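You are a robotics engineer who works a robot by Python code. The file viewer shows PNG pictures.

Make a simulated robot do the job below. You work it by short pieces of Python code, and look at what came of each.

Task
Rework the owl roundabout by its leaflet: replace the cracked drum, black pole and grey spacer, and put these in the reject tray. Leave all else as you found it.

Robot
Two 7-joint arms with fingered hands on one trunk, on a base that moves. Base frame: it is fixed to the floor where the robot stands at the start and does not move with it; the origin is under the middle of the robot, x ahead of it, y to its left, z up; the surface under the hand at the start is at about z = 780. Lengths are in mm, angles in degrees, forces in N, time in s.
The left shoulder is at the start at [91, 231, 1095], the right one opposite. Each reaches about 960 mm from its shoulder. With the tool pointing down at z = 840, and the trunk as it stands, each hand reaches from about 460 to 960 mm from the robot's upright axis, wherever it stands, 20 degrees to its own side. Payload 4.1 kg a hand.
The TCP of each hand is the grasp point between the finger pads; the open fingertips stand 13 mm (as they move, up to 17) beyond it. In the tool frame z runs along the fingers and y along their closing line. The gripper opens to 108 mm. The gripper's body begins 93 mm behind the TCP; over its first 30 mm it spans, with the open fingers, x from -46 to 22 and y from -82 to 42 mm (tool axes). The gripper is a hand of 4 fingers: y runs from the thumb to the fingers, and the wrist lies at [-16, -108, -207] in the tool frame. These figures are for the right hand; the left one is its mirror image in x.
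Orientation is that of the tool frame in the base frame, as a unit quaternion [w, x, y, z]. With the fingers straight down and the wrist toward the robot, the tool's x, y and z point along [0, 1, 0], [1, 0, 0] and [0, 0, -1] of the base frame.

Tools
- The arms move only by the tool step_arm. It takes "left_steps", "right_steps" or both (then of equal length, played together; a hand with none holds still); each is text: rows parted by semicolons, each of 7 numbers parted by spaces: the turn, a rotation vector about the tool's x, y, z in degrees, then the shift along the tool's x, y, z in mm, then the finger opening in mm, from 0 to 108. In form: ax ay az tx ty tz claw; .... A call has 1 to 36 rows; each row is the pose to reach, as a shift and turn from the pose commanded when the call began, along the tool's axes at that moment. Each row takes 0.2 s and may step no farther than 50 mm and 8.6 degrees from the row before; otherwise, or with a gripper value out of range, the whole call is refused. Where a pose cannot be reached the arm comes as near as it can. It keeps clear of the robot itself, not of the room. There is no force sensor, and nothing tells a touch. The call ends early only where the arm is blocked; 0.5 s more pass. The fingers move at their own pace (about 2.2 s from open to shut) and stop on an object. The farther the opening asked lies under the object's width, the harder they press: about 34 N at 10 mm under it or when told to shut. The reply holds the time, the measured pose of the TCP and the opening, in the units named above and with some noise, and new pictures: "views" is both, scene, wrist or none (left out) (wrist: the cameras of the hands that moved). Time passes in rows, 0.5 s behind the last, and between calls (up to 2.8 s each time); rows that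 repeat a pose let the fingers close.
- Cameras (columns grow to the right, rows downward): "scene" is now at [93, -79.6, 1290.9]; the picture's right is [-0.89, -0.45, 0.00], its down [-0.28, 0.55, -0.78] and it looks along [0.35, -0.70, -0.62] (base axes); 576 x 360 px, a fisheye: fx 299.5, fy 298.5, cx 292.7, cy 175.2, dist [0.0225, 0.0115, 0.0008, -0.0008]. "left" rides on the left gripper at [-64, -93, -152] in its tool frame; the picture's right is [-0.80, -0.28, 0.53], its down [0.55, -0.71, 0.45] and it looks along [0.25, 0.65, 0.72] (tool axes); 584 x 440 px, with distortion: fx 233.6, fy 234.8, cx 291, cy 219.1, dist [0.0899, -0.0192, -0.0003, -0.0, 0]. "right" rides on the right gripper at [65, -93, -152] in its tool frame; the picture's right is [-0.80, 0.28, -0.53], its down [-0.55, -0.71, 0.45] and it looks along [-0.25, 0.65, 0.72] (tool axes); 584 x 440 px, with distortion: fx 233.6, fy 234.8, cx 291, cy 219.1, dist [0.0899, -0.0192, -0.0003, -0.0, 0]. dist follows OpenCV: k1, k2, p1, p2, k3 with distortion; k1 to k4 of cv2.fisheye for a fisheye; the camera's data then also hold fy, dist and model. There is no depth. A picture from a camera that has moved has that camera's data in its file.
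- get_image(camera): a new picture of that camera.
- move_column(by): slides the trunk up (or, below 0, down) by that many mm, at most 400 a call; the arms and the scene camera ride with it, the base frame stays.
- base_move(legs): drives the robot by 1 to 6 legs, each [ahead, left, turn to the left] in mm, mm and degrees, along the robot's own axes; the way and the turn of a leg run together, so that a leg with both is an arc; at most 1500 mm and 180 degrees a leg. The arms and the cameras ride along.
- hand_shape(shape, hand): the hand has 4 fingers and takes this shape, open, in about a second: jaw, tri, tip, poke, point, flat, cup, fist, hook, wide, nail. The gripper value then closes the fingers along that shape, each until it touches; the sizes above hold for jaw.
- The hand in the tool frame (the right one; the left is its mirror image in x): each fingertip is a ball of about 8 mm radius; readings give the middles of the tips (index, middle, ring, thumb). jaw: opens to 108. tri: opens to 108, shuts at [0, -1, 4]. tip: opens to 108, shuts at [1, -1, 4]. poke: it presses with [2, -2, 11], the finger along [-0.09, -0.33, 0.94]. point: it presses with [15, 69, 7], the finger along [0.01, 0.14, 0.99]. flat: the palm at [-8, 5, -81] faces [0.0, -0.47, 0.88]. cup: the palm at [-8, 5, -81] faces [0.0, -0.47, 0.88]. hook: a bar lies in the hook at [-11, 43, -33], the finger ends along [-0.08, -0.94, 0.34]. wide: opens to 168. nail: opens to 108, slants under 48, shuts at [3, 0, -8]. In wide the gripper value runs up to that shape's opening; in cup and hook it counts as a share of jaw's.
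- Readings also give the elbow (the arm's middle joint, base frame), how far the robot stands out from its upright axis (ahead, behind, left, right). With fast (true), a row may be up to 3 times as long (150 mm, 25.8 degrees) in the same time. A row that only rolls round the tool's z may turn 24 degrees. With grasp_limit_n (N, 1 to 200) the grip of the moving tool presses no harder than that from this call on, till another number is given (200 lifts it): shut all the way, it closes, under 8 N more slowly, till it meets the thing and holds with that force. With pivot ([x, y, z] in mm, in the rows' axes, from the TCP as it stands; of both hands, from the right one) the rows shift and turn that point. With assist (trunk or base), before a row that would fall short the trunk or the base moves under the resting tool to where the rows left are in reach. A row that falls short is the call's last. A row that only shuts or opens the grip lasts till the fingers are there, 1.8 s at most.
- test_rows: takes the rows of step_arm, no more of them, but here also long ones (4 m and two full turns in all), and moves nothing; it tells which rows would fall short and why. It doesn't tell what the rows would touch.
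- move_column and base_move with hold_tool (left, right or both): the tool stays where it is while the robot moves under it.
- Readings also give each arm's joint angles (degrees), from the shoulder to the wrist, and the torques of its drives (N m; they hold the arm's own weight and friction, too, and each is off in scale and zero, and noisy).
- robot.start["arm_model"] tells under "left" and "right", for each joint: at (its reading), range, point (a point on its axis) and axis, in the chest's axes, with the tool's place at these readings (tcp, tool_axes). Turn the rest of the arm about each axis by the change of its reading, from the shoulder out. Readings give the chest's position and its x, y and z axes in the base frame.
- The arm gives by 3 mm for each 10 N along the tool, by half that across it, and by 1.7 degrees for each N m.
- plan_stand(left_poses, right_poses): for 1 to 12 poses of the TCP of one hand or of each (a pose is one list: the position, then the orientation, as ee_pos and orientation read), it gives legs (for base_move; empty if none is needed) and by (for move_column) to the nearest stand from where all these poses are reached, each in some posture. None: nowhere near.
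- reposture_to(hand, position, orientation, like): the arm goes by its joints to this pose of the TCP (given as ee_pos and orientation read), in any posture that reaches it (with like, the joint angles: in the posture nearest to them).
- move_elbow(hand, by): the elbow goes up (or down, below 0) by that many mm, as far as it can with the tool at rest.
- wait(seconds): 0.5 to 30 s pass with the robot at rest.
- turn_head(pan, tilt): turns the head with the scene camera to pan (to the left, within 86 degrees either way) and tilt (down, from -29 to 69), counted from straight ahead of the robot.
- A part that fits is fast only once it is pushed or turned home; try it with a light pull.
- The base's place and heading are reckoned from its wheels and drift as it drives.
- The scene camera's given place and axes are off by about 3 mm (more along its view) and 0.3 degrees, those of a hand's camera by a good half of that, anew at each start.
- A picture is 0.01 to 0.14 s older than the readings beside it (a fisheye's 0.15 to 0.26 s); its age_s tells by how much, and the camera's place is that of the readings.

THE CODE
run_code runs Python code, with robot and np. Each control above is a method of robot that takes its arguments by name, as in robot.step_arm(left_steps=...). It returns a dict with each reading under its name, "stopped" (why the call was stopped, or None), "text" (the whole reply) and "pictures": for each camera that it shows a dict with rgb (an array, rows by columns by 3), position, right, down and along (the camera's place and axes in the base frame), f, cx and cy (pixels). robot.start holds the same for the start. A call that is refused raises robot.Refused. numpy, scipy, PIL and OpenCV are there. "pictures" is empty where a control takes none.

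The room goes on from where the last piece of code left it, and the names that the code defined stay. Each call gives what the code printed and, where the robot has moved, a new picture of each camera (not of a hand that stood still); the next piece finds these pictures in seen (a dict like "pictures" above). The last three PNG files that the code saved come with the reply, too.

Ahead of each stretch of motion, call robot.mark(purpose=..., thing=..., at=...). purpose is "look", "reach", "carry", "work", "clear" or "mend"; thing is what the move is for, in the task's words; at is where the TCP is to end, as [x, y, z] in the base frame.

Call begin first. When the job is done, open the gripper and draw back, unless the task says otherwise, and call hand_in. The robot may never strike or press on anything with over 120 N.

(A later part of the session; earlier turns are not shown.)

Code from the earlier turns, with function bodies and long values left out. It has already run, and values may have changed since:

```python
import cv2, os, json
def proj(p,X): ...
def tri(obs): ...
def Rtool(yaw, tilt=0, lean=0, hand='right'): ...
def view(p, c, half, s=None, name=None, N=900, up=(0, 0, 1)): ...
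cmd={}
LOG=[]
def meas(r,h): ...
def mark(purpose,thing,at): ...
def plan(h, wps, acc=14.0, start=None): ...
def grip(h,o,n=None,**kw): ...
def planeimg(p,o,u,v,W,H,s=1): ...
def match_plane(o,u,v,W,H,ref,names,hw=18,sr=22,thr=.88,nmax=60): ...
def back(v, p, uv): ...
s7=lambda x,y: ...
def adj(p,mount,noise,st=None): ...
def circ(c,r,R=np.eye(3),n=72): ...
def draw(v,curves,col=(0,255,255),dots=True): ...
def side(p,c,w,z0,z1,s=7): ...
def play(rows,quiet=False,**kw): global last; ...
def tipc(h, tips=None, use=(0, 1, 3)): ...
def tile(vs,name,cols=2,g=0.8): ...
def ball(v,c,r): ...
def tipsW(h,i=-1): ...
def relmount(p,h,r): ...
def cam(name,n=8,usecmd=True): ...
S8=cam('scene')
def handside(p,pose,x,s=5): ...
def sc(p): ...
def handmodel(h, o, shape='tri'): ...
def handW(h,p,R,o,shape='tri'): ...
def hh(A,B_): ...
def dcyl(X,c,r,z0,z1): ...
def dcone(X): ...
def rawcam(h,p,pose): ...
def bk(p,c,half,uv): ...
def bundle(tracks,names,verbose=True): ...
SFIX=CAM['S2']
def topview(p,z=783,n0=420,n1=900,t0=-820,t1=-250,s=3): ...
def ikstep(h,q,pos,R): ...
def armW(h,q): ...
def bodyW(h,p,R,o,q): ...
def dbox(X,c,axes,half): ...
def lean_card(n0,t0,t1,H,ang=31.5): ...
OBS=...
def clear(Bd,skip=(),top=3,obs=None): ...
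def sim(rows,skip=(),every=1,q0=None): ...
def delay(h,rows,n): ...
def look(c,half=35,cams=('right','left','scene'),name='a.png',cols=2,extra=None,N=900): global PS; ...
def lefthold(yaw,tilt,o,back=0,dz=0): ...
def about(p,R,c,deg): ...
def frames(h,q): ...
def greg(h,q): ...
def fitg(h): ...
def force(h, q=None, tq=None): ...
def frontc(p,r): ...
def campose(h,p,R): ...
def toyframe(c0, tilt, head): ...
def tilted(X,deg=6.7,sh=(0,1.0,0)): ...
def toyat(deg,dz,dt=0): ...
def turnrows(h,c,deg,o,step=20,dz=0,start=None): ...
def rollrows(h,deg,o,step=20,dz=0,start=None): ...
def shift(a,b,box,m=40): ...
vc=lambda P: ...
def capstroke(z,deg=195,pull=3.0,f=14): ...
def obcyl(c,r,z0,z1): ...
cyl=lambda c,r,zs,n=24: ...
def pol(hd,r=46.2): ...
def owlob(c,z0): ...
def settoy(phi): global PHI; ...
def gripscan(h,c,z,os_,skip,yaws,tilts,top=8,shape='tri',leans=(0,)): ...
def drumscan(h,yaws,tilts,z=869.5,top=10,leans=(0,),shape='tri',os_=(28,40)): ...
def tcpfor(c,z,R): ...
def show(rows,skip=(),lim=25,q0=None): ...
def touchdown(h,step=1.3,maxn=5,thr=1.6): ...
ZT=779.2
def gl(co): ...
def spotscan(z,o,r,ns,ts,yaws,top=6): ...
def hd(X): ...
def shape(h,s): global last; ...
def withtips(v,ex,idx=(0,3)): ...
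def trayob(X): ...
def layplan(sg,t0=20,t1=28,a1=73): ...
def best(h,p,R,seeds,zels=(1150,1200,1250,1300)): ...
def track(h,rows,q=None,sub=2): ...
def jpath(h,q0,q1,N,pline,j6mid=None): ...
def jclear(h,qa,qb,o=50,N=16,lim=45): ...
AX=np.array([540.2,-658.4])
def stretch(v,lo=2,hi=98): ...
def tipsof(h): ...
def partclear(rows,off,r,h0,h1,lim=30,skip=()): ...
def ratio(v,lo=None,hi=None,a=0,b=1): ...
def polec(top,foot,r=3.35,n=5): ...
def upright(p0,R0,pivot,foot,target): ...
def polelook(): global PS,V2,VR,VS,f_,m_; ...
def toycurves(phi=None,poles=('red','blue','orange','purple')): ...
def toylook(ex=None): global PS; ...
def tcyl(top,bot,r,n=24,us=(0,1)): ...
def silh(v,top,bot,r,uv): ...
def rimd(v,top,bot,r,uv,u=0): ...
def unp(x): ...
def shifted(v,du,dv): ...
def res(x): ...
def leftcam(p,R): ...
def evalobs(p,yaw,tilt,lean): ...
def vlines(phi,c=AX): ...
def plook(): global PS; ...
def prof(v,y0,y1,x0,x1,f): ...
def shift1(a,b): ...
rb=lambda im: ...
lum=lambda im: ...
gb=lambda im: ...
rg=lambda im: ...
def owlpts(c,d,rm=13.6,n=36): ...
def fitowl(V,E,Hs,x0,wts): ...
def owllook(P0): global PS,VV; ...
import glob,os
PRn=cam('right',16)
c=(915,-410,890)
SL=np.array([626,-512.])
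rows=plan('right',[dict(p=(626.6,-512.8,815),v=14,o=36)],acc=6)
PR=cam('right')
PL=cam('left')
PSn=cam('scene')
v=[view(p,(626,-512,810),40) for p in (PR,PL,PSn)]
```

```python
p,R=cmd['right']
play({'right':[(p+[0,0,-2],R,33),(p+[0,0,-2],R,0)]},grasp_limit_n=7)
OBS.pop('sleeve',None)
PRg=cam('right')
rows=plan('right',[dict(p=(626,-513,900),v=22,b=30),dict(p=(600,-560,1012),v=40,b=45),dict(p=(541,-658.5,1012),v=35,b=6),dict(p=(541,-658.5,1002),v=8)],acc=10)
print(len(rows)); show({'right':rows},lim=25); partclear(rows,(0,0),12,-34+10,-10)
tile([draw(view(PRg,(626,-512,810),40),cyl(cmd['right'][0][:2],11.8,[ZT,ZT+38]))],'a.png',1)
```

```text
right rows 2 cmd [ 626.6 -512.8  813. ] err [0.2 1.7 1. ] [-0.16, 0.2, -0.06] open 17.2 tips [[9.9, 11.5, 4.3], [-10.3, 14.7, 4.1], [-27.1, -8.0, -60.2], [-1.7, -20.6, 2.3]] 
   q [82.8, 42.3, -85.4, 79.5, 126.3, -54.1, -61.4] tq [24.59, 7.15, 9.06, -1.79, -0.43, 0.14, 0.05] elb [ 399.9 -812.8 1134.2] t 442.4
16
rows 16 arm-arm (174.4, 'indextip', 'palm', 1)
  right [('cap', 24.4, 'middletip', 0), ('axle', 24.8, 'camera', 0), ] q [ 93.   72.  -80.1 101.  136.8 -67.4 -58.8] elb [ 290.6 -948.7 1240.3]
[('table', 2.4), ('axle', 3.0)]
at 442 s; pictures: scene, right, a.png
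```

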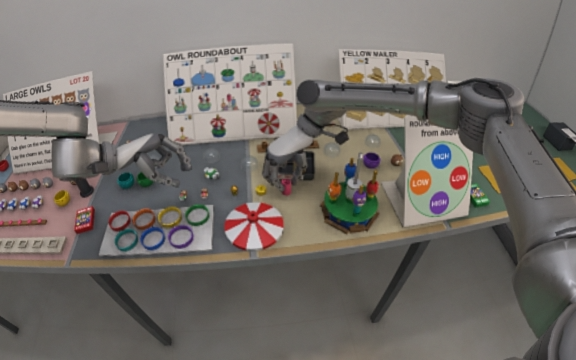

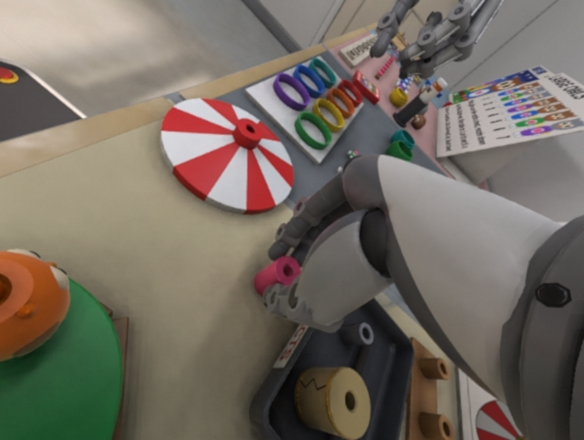

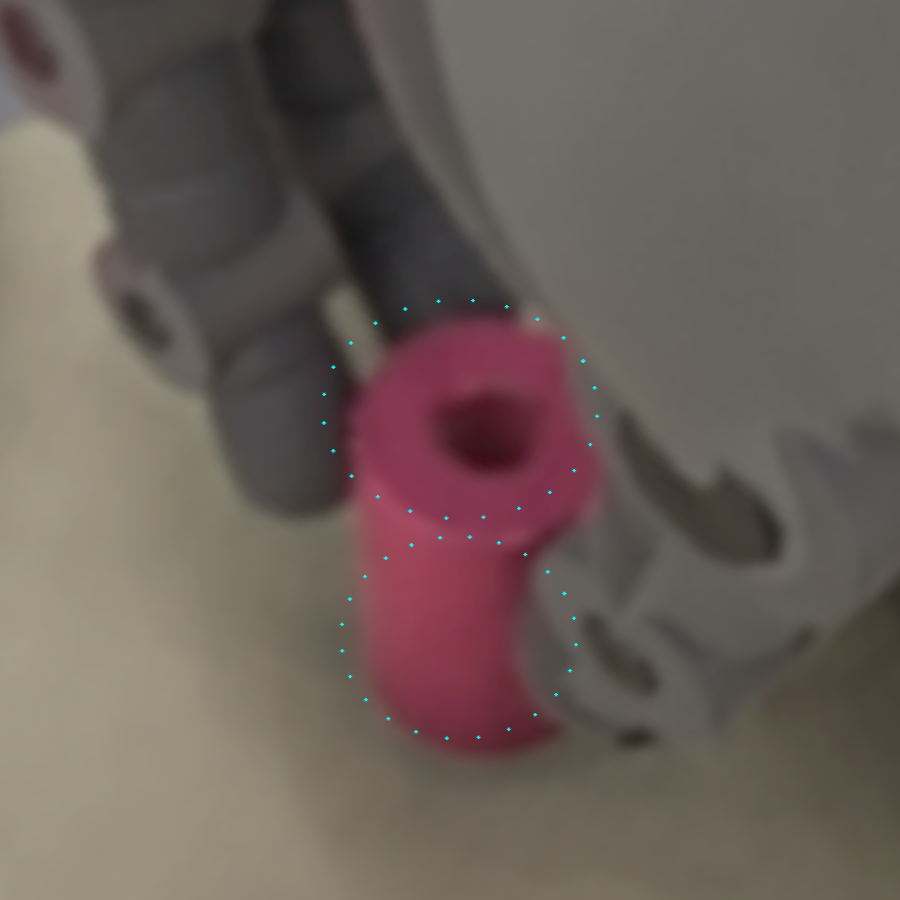

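```python
mark('carry','pink sleeve',(540.5,-656,909))
rows=plan('right',[dict(p=(626,-513,900),v=22,b=30),dict(p=(600,-560,1012),v=40,b=45),dict(p=(539.5,-656.5,1012),v=35,b=6),dict(p=(539.5,-656.5,1002),v=8)],acc=10)
r=play({'right':rows})
PR=cam('right');PL=cam('left');PSn=cam('scene')
c=np.array([AX[0],AX[1],975.])
VV=[view(p,c,40) for p in (PR,PL,PSn)]
tile([draw(x,cyl(AX,4,[961,950],12)+cyl(AX,11.8,[968,1006])) for x in VV],'a.png',3)
```

```text
right rows 16 cmd [ 539.5 -656.5 1002. ] err [0.3 0.4 0. ] [-0.04, 0.22, -0.06] open 15.9 tips [[9.9, 11.5, 4.3], [-10.1, 13.4, 5.0], [-27.2, -4.7, -70.8], [-0.7, -19.1, 3.0]] 
   q [93.2, 72.2, -80.4, 101.8, 136.6, -66.9, -58.4] tq [19.77, 5.35, 9.64, -3.75, -0.43, 0.17, 0.03] elb [ 283.1 -945.8 1246. ] t 446.1
at 446 s; pictures: scene, right, a.png
```

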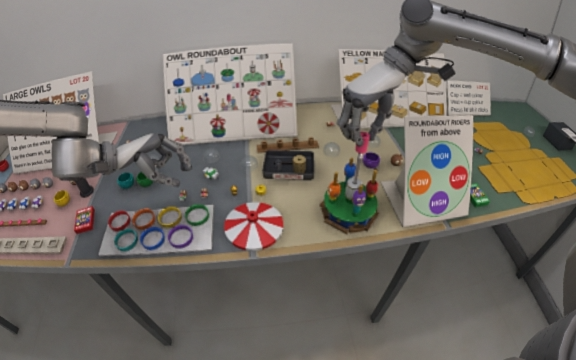

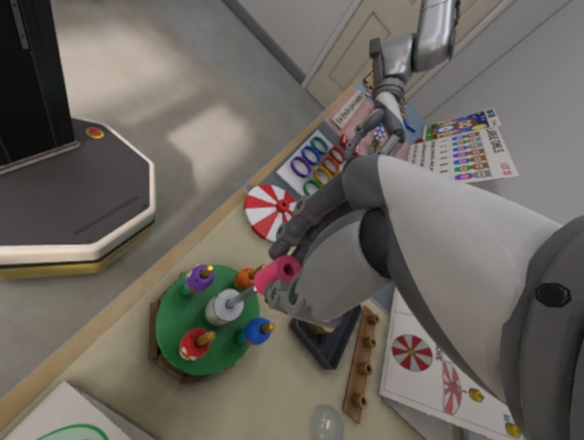

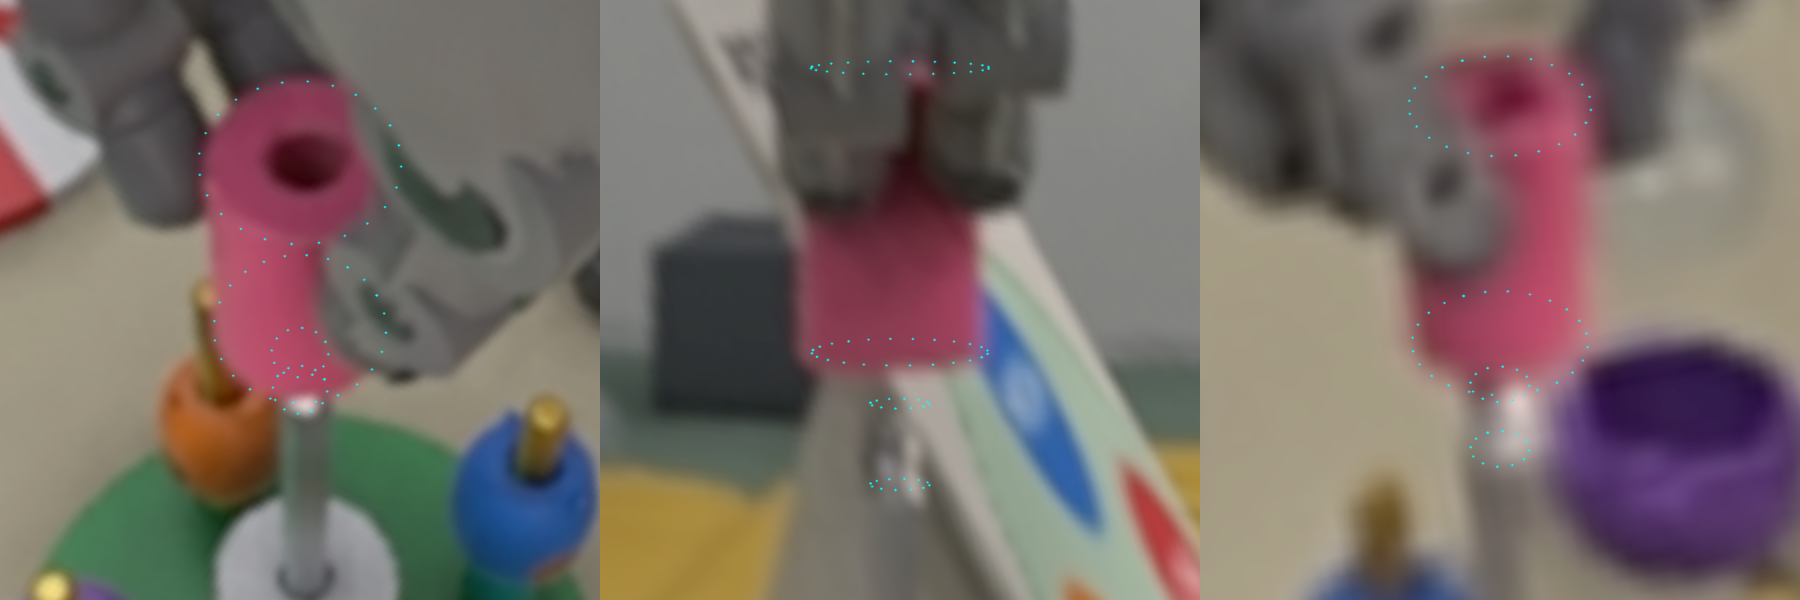

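```python
f0=force('right')
rows=plan('right',[dict(p=(539.4,-656.6,980),v=3)],acc=2)
r=play({'right':rows}); print(f0,force('right'))
PR=cam('right');PL=cam('left');PSn=cam('scene')
c=np.array([AX[0],AX[1],958.])
VV=[view(p,c,40) for p in (PR,PL,PSn)]
tile([draw(x,cyl(AX,11.8,[946,984])) for x in VV],'a.png',3)
```

```text
right rows 9 cmd [ 539.4 -656.6  980. ] err [ 1.  -0.3  1.4] [-0.16, 0.2, -0.06] open 15.7 tips [[9.3, 11.4, 4.1], [-10.1, 13.4, 5.0], [-27.2, -4.7, -70.8], [-0.7, -19.1, 3.0]] 
   q [91.1, 71.7, -80.7, 102.4, 135.1, -65.1, -58.9] tq [20.16, 5.42, 9.56, -2.53, -0.36, 0.31, 0.1] elb [ 290.2 -947.6 1233.9] t 448.4
([0.1, 0.9, -0.5], [0.4, 0.6, 0.8]) ([0.3, -0.3, -0.0], [0.4, 0.6, 0.8])
at 448 s; pictures: scene, right, a.png
```

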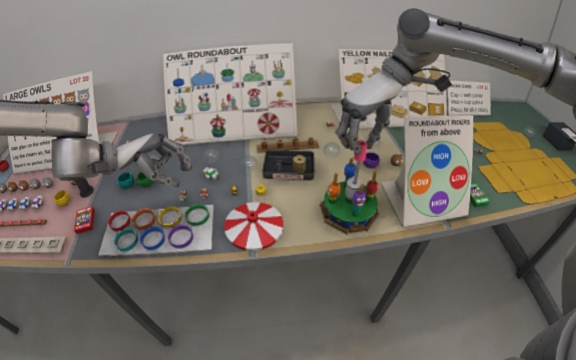

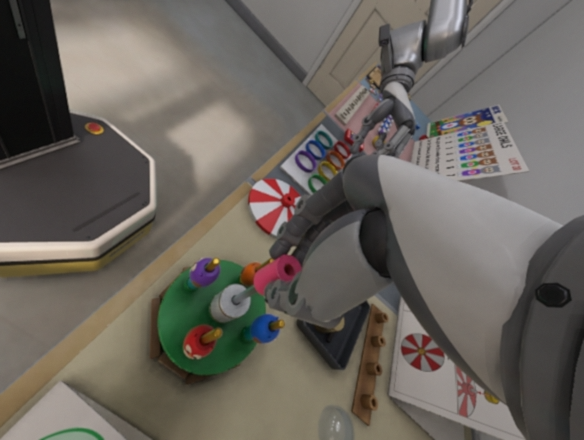

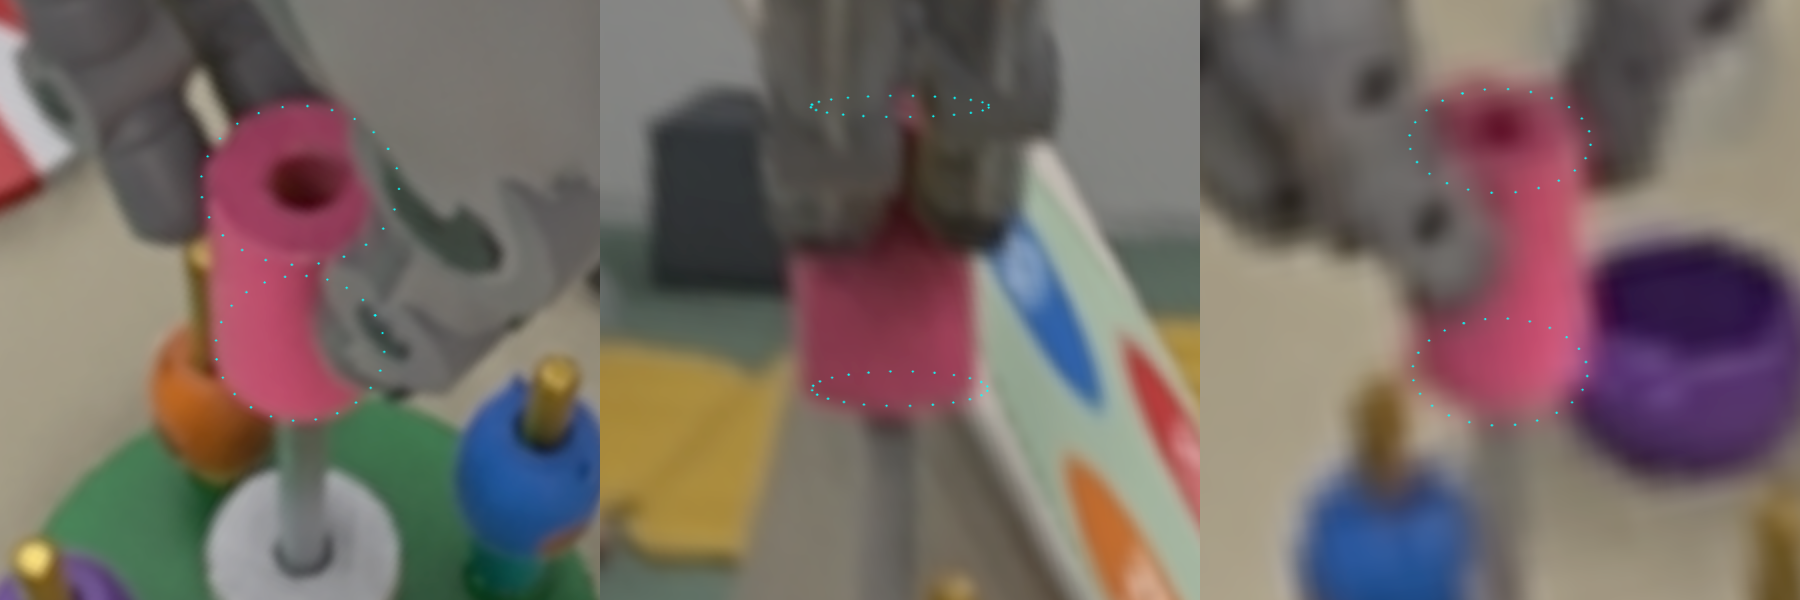

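```python
rows=plan('right',[dict(p=(539.0,-656.2,918),v=10,b=3),dict(p=(539.0,-656.2,909.5),v=3)],acc=3)
show({'right':[(p,R,30) for p,R,o in rows]},lim=25)
r=play({'right':rows}); print(force('right'))
PR=cam('right');PL=cam('left');PSn=cam('scene')
c=np.array([AX[0],AX[1],890.])
VV=[view(p,c,55) for p in (PR,PL,PSn)]
tile([draw(x,cyl(AX,11.8,[875,913])) for x in VV],'a.png',3)
```

```text
rows 12 arm-arm (311.4, 'indextip', 'middle', 11)
  right [('t_pole_orange', 5.3, 'middletip', 11), ('axle', 7.4, 'thumbtip', 8), ('t_pole_red', 10.3, 'thumbtip', 11), ('t_drum', 22.7, 'thumbtip', 11), ('t_owl_purple', 23.0, 'indextip', 11), ('t_owl_orange', 24.4, 'middletip', 11), ] q [ 85.6  69.7 -83.2 103.5 131.6 -58.9 -61.7] elb [ 302.1 -950.4 1201.6]
right rows 12 cmd [ 539.  -656.2  909.5] err [-0.5 -0.3  0.2] [-0.02, 0.11, -0.06] open 16.3 tips [[9.3, 11.4, 4.1], [-10.1, 13.4, 5.0], [-27.2, -4.7, -70.8], [-0.7, -19.1, 3.0]] 
   q [85.2, 69.7, -83.1, 103.5, 131.1, -58.8, -61.6] tq [19.94, 6.32, 9.71, -2.24, -0.32, 0.48, 0.05] elb [ 296.7 -952.2 1206.2] t 451.3
([-0.4, -0.6, 0.6], [0.4, 0.6, 0.8])
at 451 s; pictures: scene, right, a.png
```

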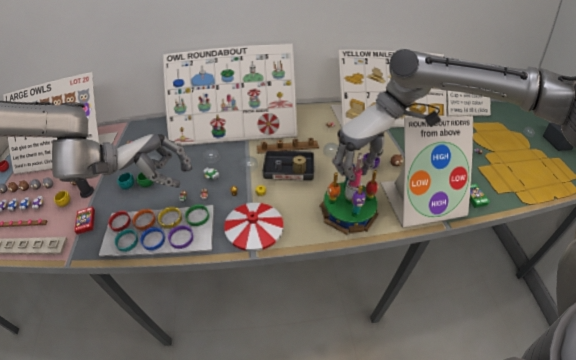

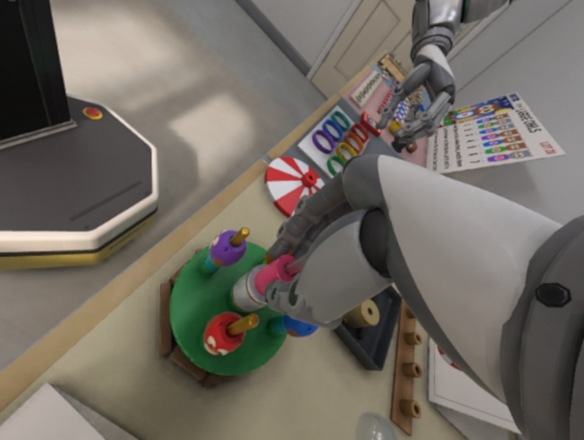

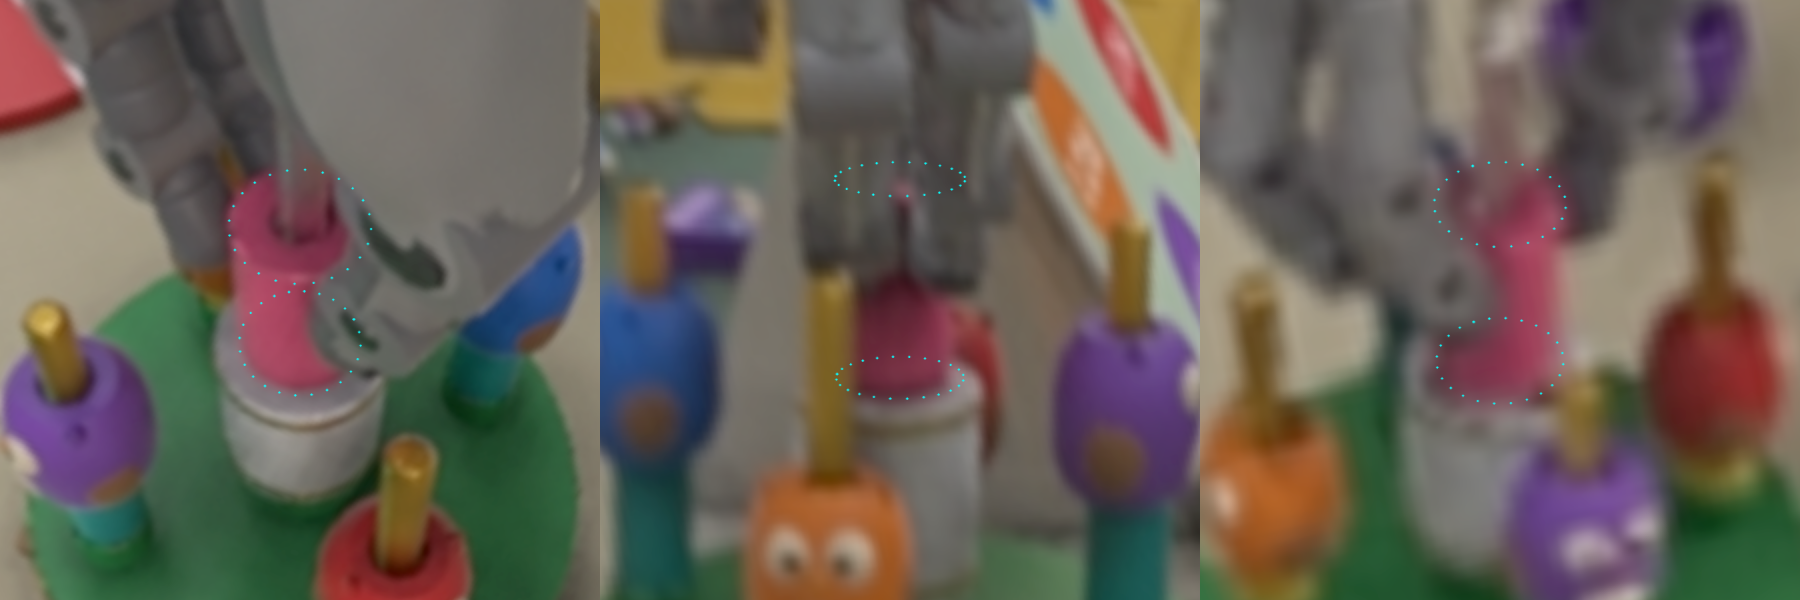

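```python
p,R=cmd['right']
mark('clear','pink sleeve',(539.3,-657.7,990))
p1=p+R@np.array([0,-1.3,0])
play({'right':[(p,R,22),(p1,R,29)]},quiet=True)
rows=plan('right',[dict(p=p1+[0,0,81],v=26,o=29)],acc=12)
r=play({'right':rows})
PR=cam('right');PL=cam('left');PSn=cam('scene')
c=np.array([AX[0],AX[1],895.])
VV=[view(p,c,75) for p in (PR,PL,PSn)]
tile([draw(x,cyl(AX,11.8,[875,913])) for x in VV],'a.png',3)
CH=np.array([530.5,-425.8])
tile([draw(view(p,(530.5,-425.8,800),90),cyl(CH,12.7,[822,810])) for p in (PR,PL,PSn)],'b.png',3)
```

```text
right rows 6 cmd [ 539.2 -657.5  990.5] err [ 1.   0.1 -1.5] [-0.02, 0.11, -0.06] open 29.2 tips [[8.4, 21.7, 4.5], [-8.8, 22.4, 3.8], [-26.6, -8.8, -60.2], [-1.0, -22.6, 2.8]] 
   q [91.1, 72.0, -79.6, 102.4, 135.2, -66.0, -58.4] tq [19.32, 5.4, 9.25, -3.42, -0.29, 0.17, 0.06] elb [ 285.8 -948.8 1234.9] t 454.1
at 454 s; pictures: scene, right, a.png, b.png
```

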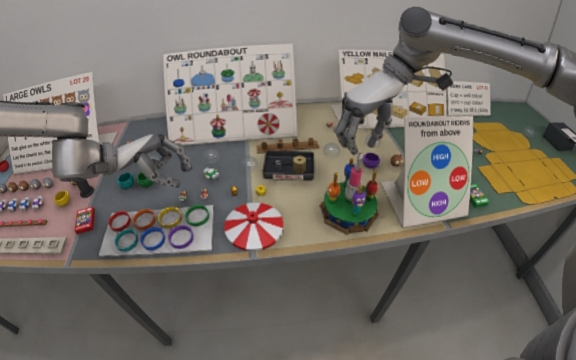

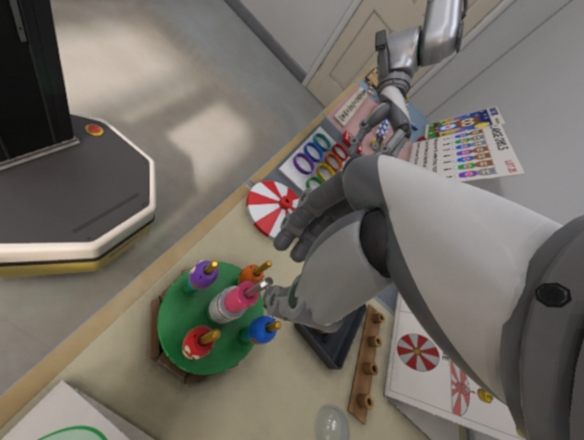

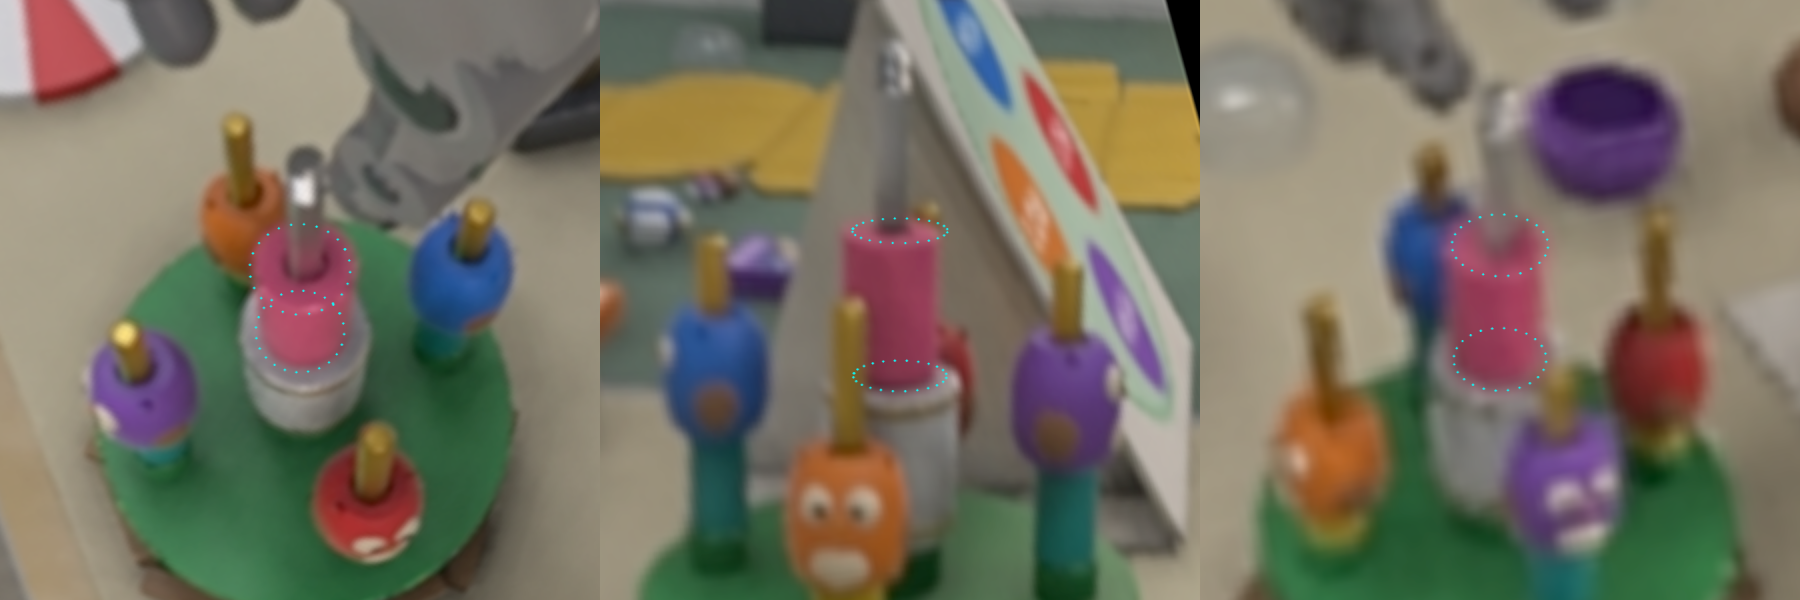

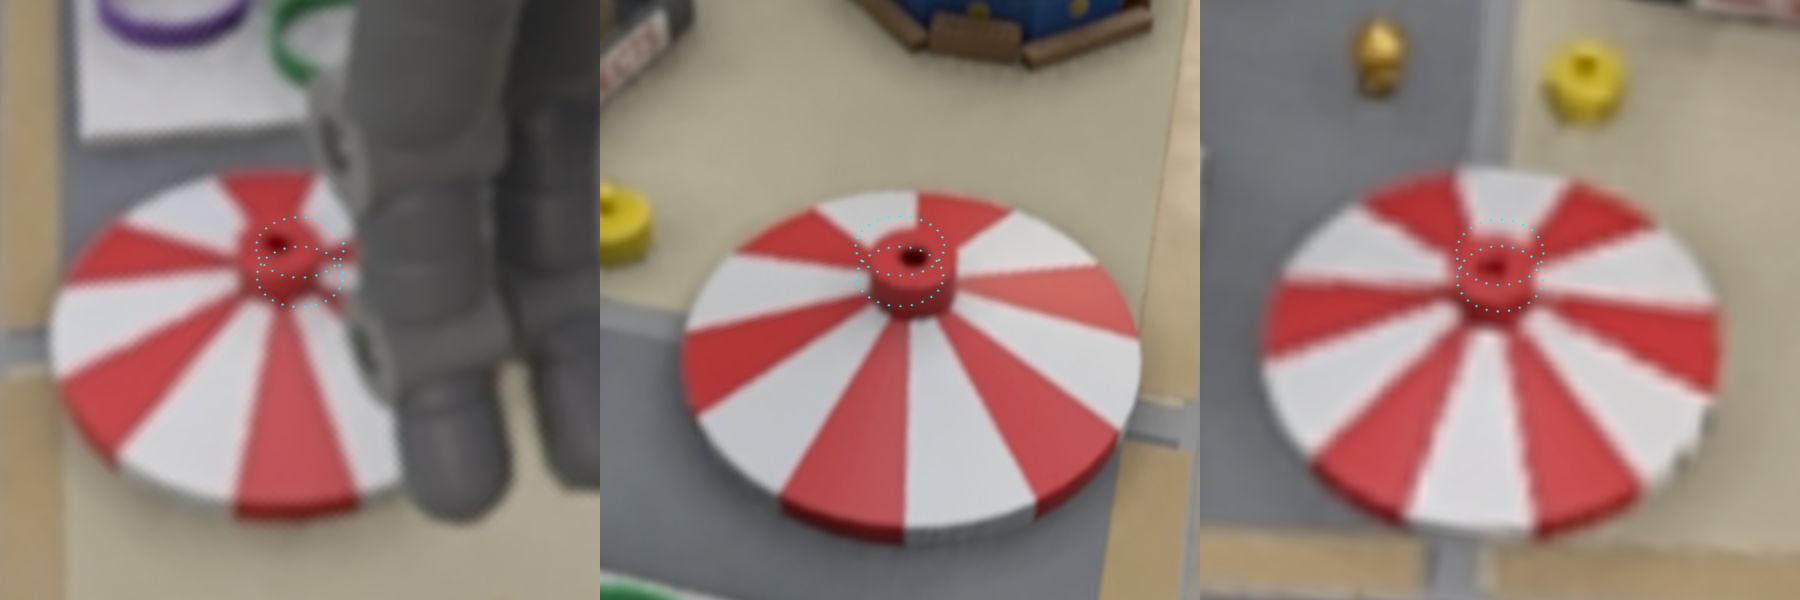

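```python
V3=[view(p,(528,-424,815),25) for p in (PR,PL,PSn)]
tile(V3,'a.png',3)
vb=[view(p,(530.5,-425.8,800),90) for p in (PR,PL,PSn)]
print(tri([(vb[0],(275*1.5,243*1.5)),(vb[1],(313*1.5,257*1.5)),(vb[2],(293*1.5,267*1.5))]))
print(tri([(vb[1],(313*1.5,257*1.5)),(vb[2],(293*1.5,267*1.5))]))
print([ (l['cmd'][0].round(1).tolist(),l['o'],round(l['t'])) for l in LOG if l['h']=='right' and abs(l['cmd'][0][0]-530)<15 and abs(l['cmd'][0][1]+425)<15])
```

```text
(array([ 524.8, -423.3,  821.3]), [[6.2, 1.3], [6.0, -2.0], [-4.3, 0.7]])
(array([ 526.1, -424. ,  819.9]), [[-0.2, -0.3], [-0.1, 0.3]])
[([528.0, -425.0, 828.0], 18.1, 169), ([528.0, -425.0, 822.5], 18.1, 170), ([528.0, -425.0, 820.5], 18.1, 171), ([528.0, -425.0, 820.5], 36.7, 172), ([529.5, -425.6, 835.4], 6.1, 241), ([530.0, -425.6, 832.8], 6.3, 242), ([530.0, -425.6, 835.0], 28.5, 244), ([529.5, -423.8, 872.0], 30.4, 351), ([528.6, -424.1, 834.5], 30.4, 353), ([528.6, -424.1, 834.5], 9.1, 354)]
at 454 s; pictures: a.png
```

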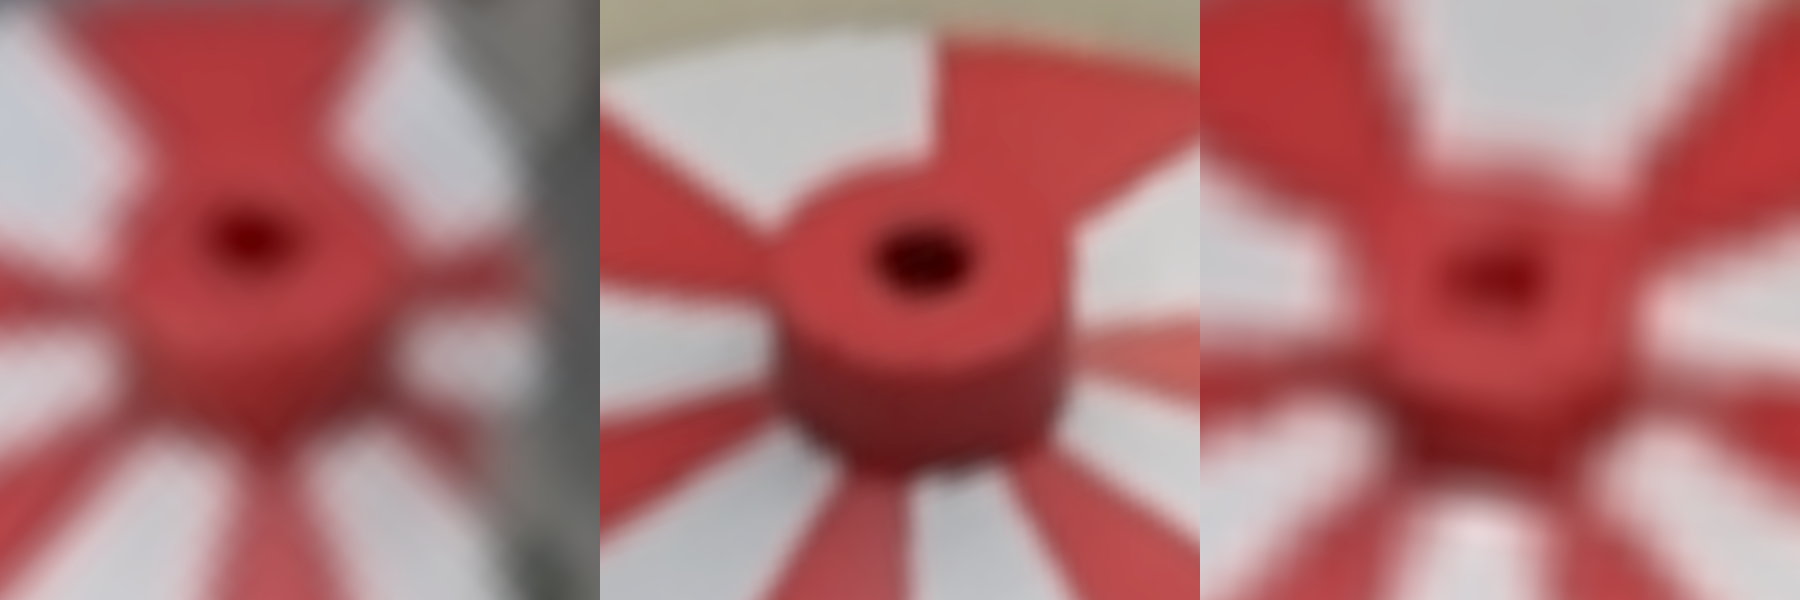

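```python
mark('reach','canopy',(527.5,-424,819))
rows=plan('right',[dict(p=(535,-590,992),R=Rtool(95),v=40,b=40,o=42),dict(p=(527.5,-440,900),R=Rtool(80),v=45,b=30),dict(p=(527.5,-425,848),R=Rtool(80),v=25,o=42)],acc=12)
print(len(rows)); show({'right':rows},lim=30)
r=play({'right':rows})
PR=cam('right');PL=cam('left');PSn=cam('scene')
CH=np.array([527.5,-424.])
V3=[view(p,(527.5,-424,822),40) for p in (PR,PL,PSn)]
tile([draw(v,cyl(CH,12.7,[821,808])) for v in V3],'a.png',3)
```

```text
11
rows 11 arm-arm (90.9, 'indextip', 'middle', 10)
  right [('axle', 16.1, 'thumbtip', 1), ('canopy', 17.5, 'thumbtip', 10)] q [  98.2   45.2 -106.5  113.2   88.7  -21.4    7.3] elb [ 394.9 -806.  1221.6]
right rows 11 cmd [ 527.5 -425.   848. ] err [-1.3  1.7  0.4] [0.23, 0.0, 0.1] open 41.4 tips [[8.6, 29.4, 4.0], [-8.5, 29.3, 4.8], [-26.6, -8.8, -60.2], [-2.0, -29.1, 3.4]] 
   q [100.2, 44.9, -109.4, 113.7, 88.5, -19.0, 8.1] tq [21.49, 6.38, 8.28, -2.28, -1.02, 0.7, 0.05] elb [ 389.3 -802.8 1235.7] t 457.3
at 457 s; pictures: scene, right, a.png
```

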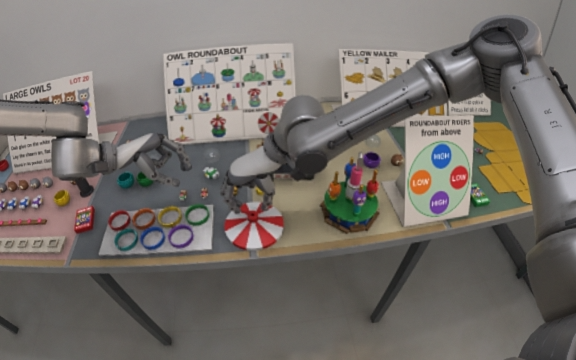

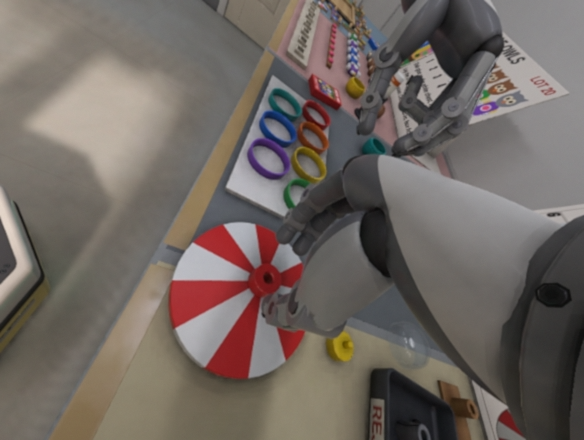

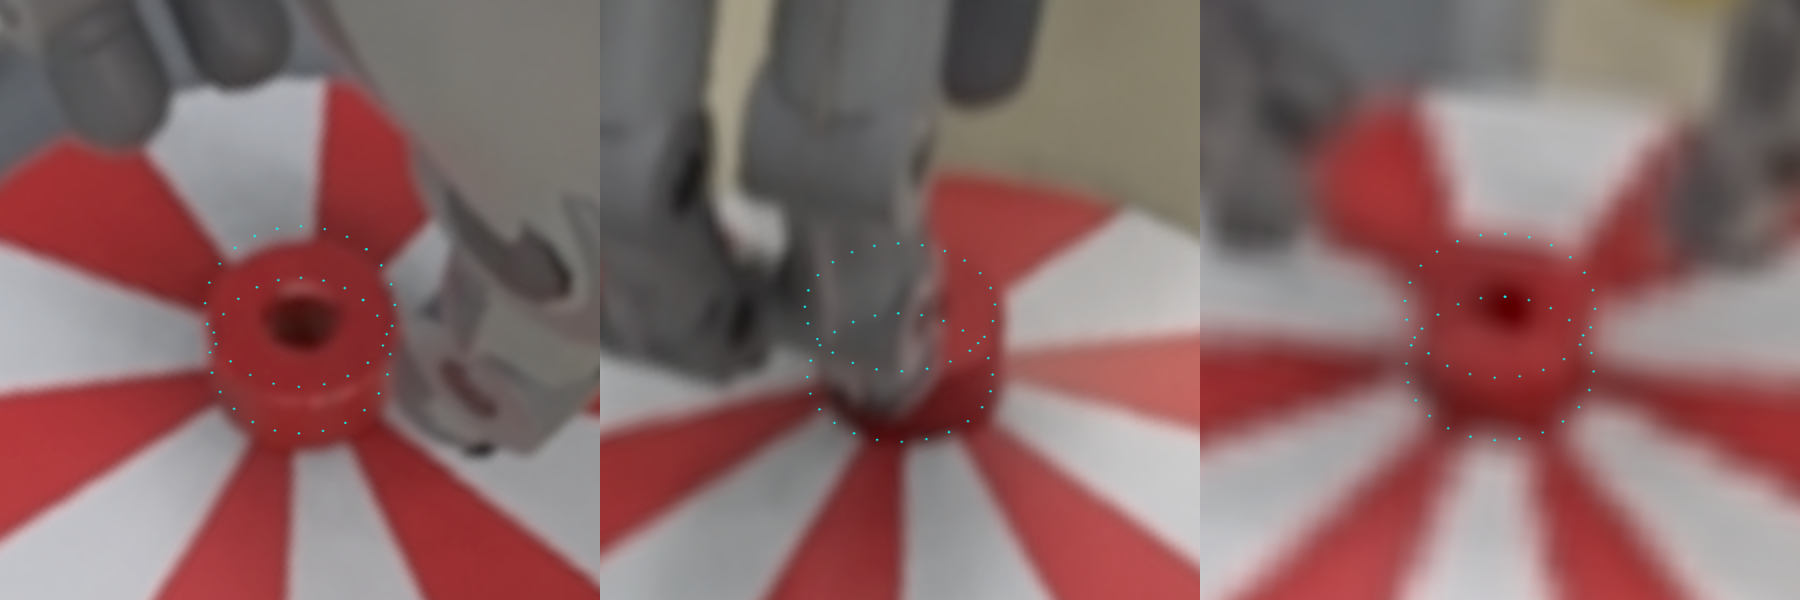

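```python
rows=plan('right',[dict(p=(527.8,-424.3,819),v=10,o=36)],acc=6)
rows+= [(rows[-1][0],rows[-1][1],0)]
r=play({'right':rows},grasp_limit_n=10)
PR=cam('right');PL=cam('left');PSn=cam('scene')
V3=[view(p,(527.5,-424,815),40) for p in (PR,PL,PSn)]
tile([draw(v,cyl(cmd['right'][0],12.7,[821,808])) for v in V3],'a.png',3)
# stripes seen from above
def topview(p,c,zf,half=80,N=600):
    g=(np.arange(N)+.5-N/2)/(N/2)*half; Vv,U=np.meshgrid(g,g,indexing='ij')
    n=c[0]-Vv; t=c[1]-U; rr=np.hypot(U,Vv)
    X=np.c_[n.ravel(),t.ravel(),zf(rr).ravel()]
    uv=proj(p,X).astype(np.float32)
    return cv2.remap(p['rgb'],uv[:,0].reshape(N,N),uv[:,1].reshape(N,N),cv2.INTER_CUBIC)
zc=lambda z0:(lambda r: z0+5+(68-r)*(23/55.))
tile([topview(vb[2],(526.5,-424),zc(779.2)),topview(vb[1],(526.5,-424),zc(779.2)),topview(sc(S8),AX,zc(906))],'b.png',3)
```

```text
right rows 6 cmd [ 527.8 -424.3  819. ] err [0.3 2.  1.8] [0.35, -0.11, 0.32] open 18.7 tips [[8.6, 14.0, 3.4], [-8.5, 15.7, 5.1], [-27.2, -7.3, -59.4], [-1.9, -24.1, 3.9]] 
   q [96.7, 43.4, -110.0, 112.1, 82.4, -17.7, 11.2] tq [19.81, 6.3, 6.44, -1.58, -0.63, -0.22, 0.01] elb [ 395.4 -800.7 1209.3] t 459.7
at 460 s; pictures: scene, right, a.png, b.png
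```

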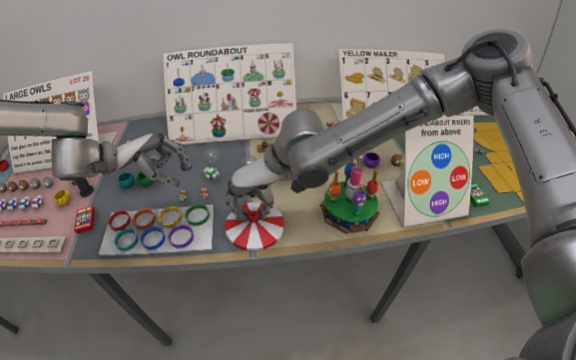

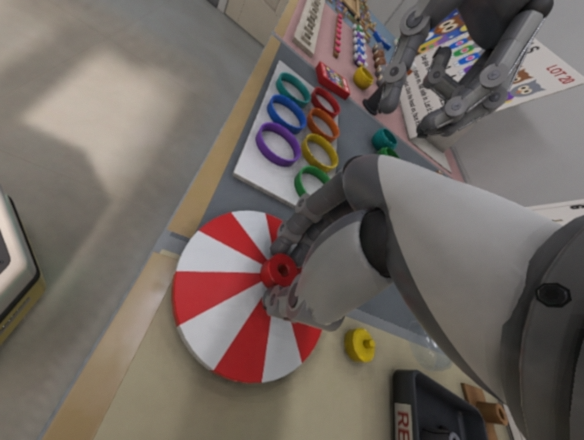

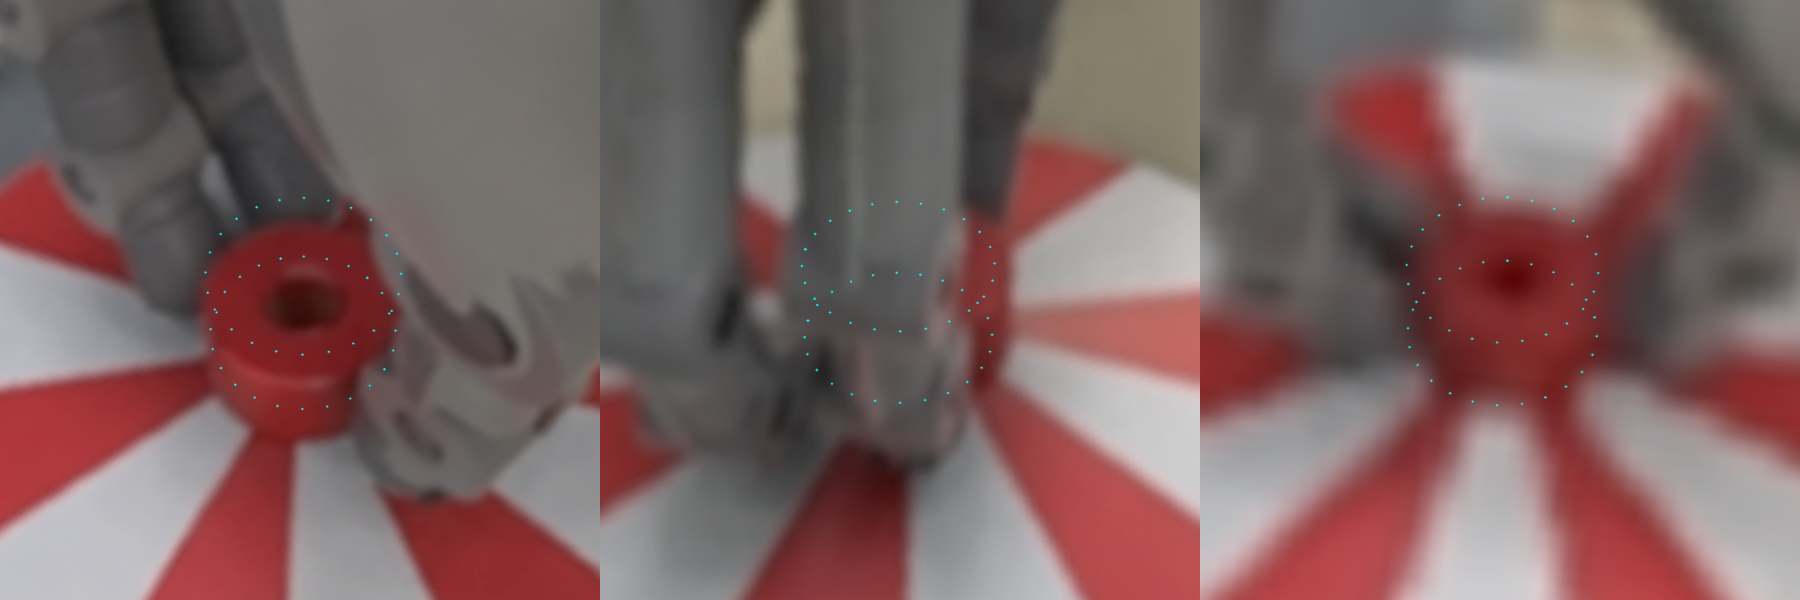

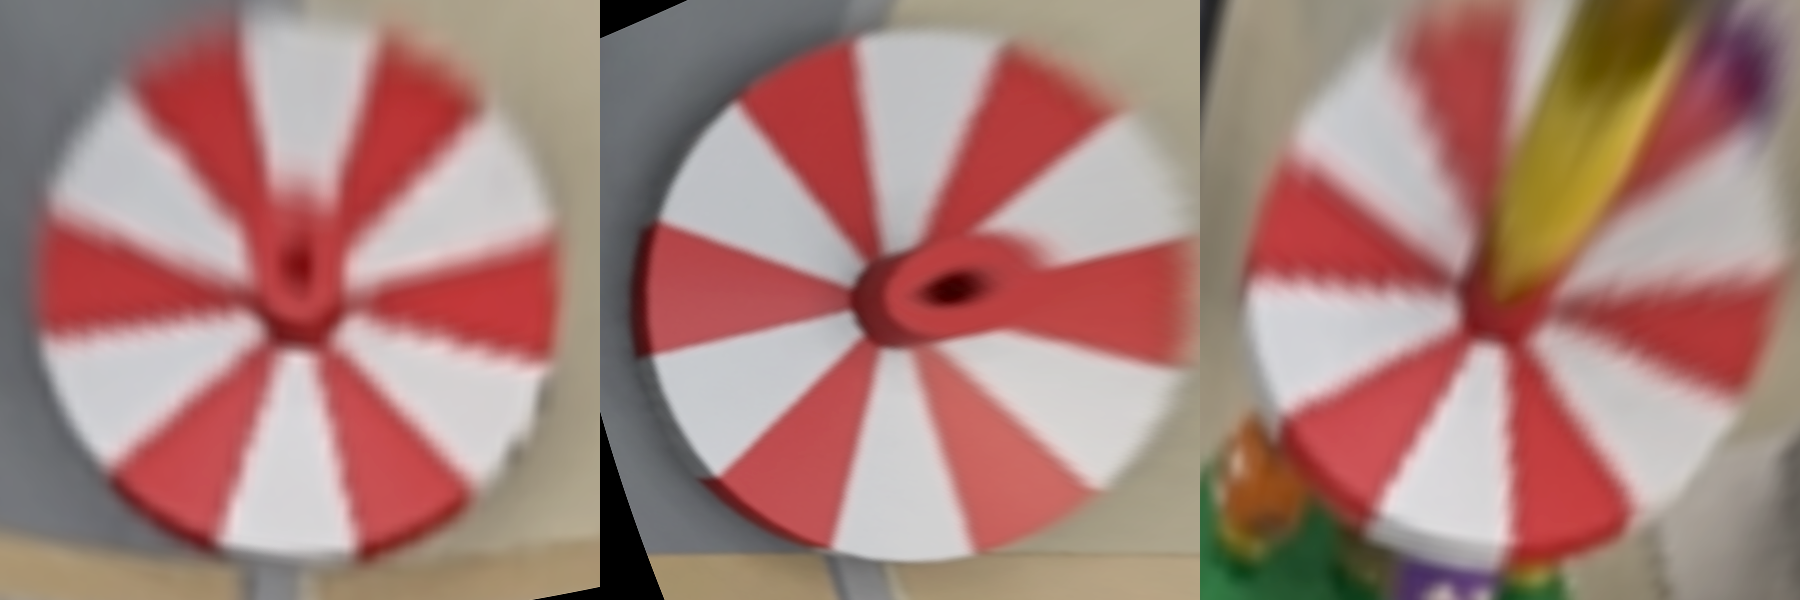

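```python
for l in LOG:
    if 150<l['t']<175:
        R=l['cmd'][1]; print(l['h'],l['cmd'][0].round(1),round(np.degrees(np.arctan2(R[1,1],R[0,1])),1),l['o'],round(l['t'],1))
pics=[(k,v) for k,v in globals().items() if isinstance(v,dict) and 'rgb' in v and v['rgb'].shape[:2]==(360,576)]
print([k for k,v in pics])
```

```text
left [ 560. -235.  935.] -10.0 72.4 155.0
right [ 635.  -452.   793.6] 80.0 17.8 155.0
right [ 635.  -452.   792.2] 80.0 18.1 155.7
right [ 635.  -452.   792.2] 80.0 38.4 157.4
right [ 540.5 -658.2  949.5] 80.0 36.5 161.5
right [ 540.3 -658.5  948. ] 80.0 18.4 163.0
right [ 540.3 -658.5  970. ] 80.0 16.3 164.3
right [ 528. -425.  828.] 80.0 18.1 168.9
right [ 528.  -425.   822.5] 80.0 18.1 170.0
right [ 528.  -425.   820.5] 80.0 18.1 170.7
right [ 528.  -425.   820.5] 80.0 36.7 172.4
['S', 'S1', 'S2', 'S0', 'S3', 'S4', 'Sm', 'S6', 'SFIX', 'S7', 'S8', 'S9', 'S15', 'S16', 'Sh', 'Sw0', 'PSc', 'PS1', 'PS2', 'PS3', 'PS4', 'PS13', 'PS_', 'PSa', 'PSn']
at 460 s; pictures: none, as the robot has not moved
```

```python
ims=[]
for k in ['S8','S9','S15','S16','Sh','Sw0','PSc','PS1','PS2','PS3','PS4','PS13','PS_','PSa']:
    v=globals()[k]; q=dict(SFIX); q['rgb']=v['rgb']
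    a=topview(q,AX,zc(906),N=240); b=topview(q,(526.5,-424),zc(779.2),N=240)
    im=np.ascontiguousarray(np.hstack([b,a])); cv2.putText(im,k,(5,20),0,.7,(0,0,0),2); ims.append(im)
tile(ims,'a.png',4)
```

```text
at 460 s; pictures: a.png
```

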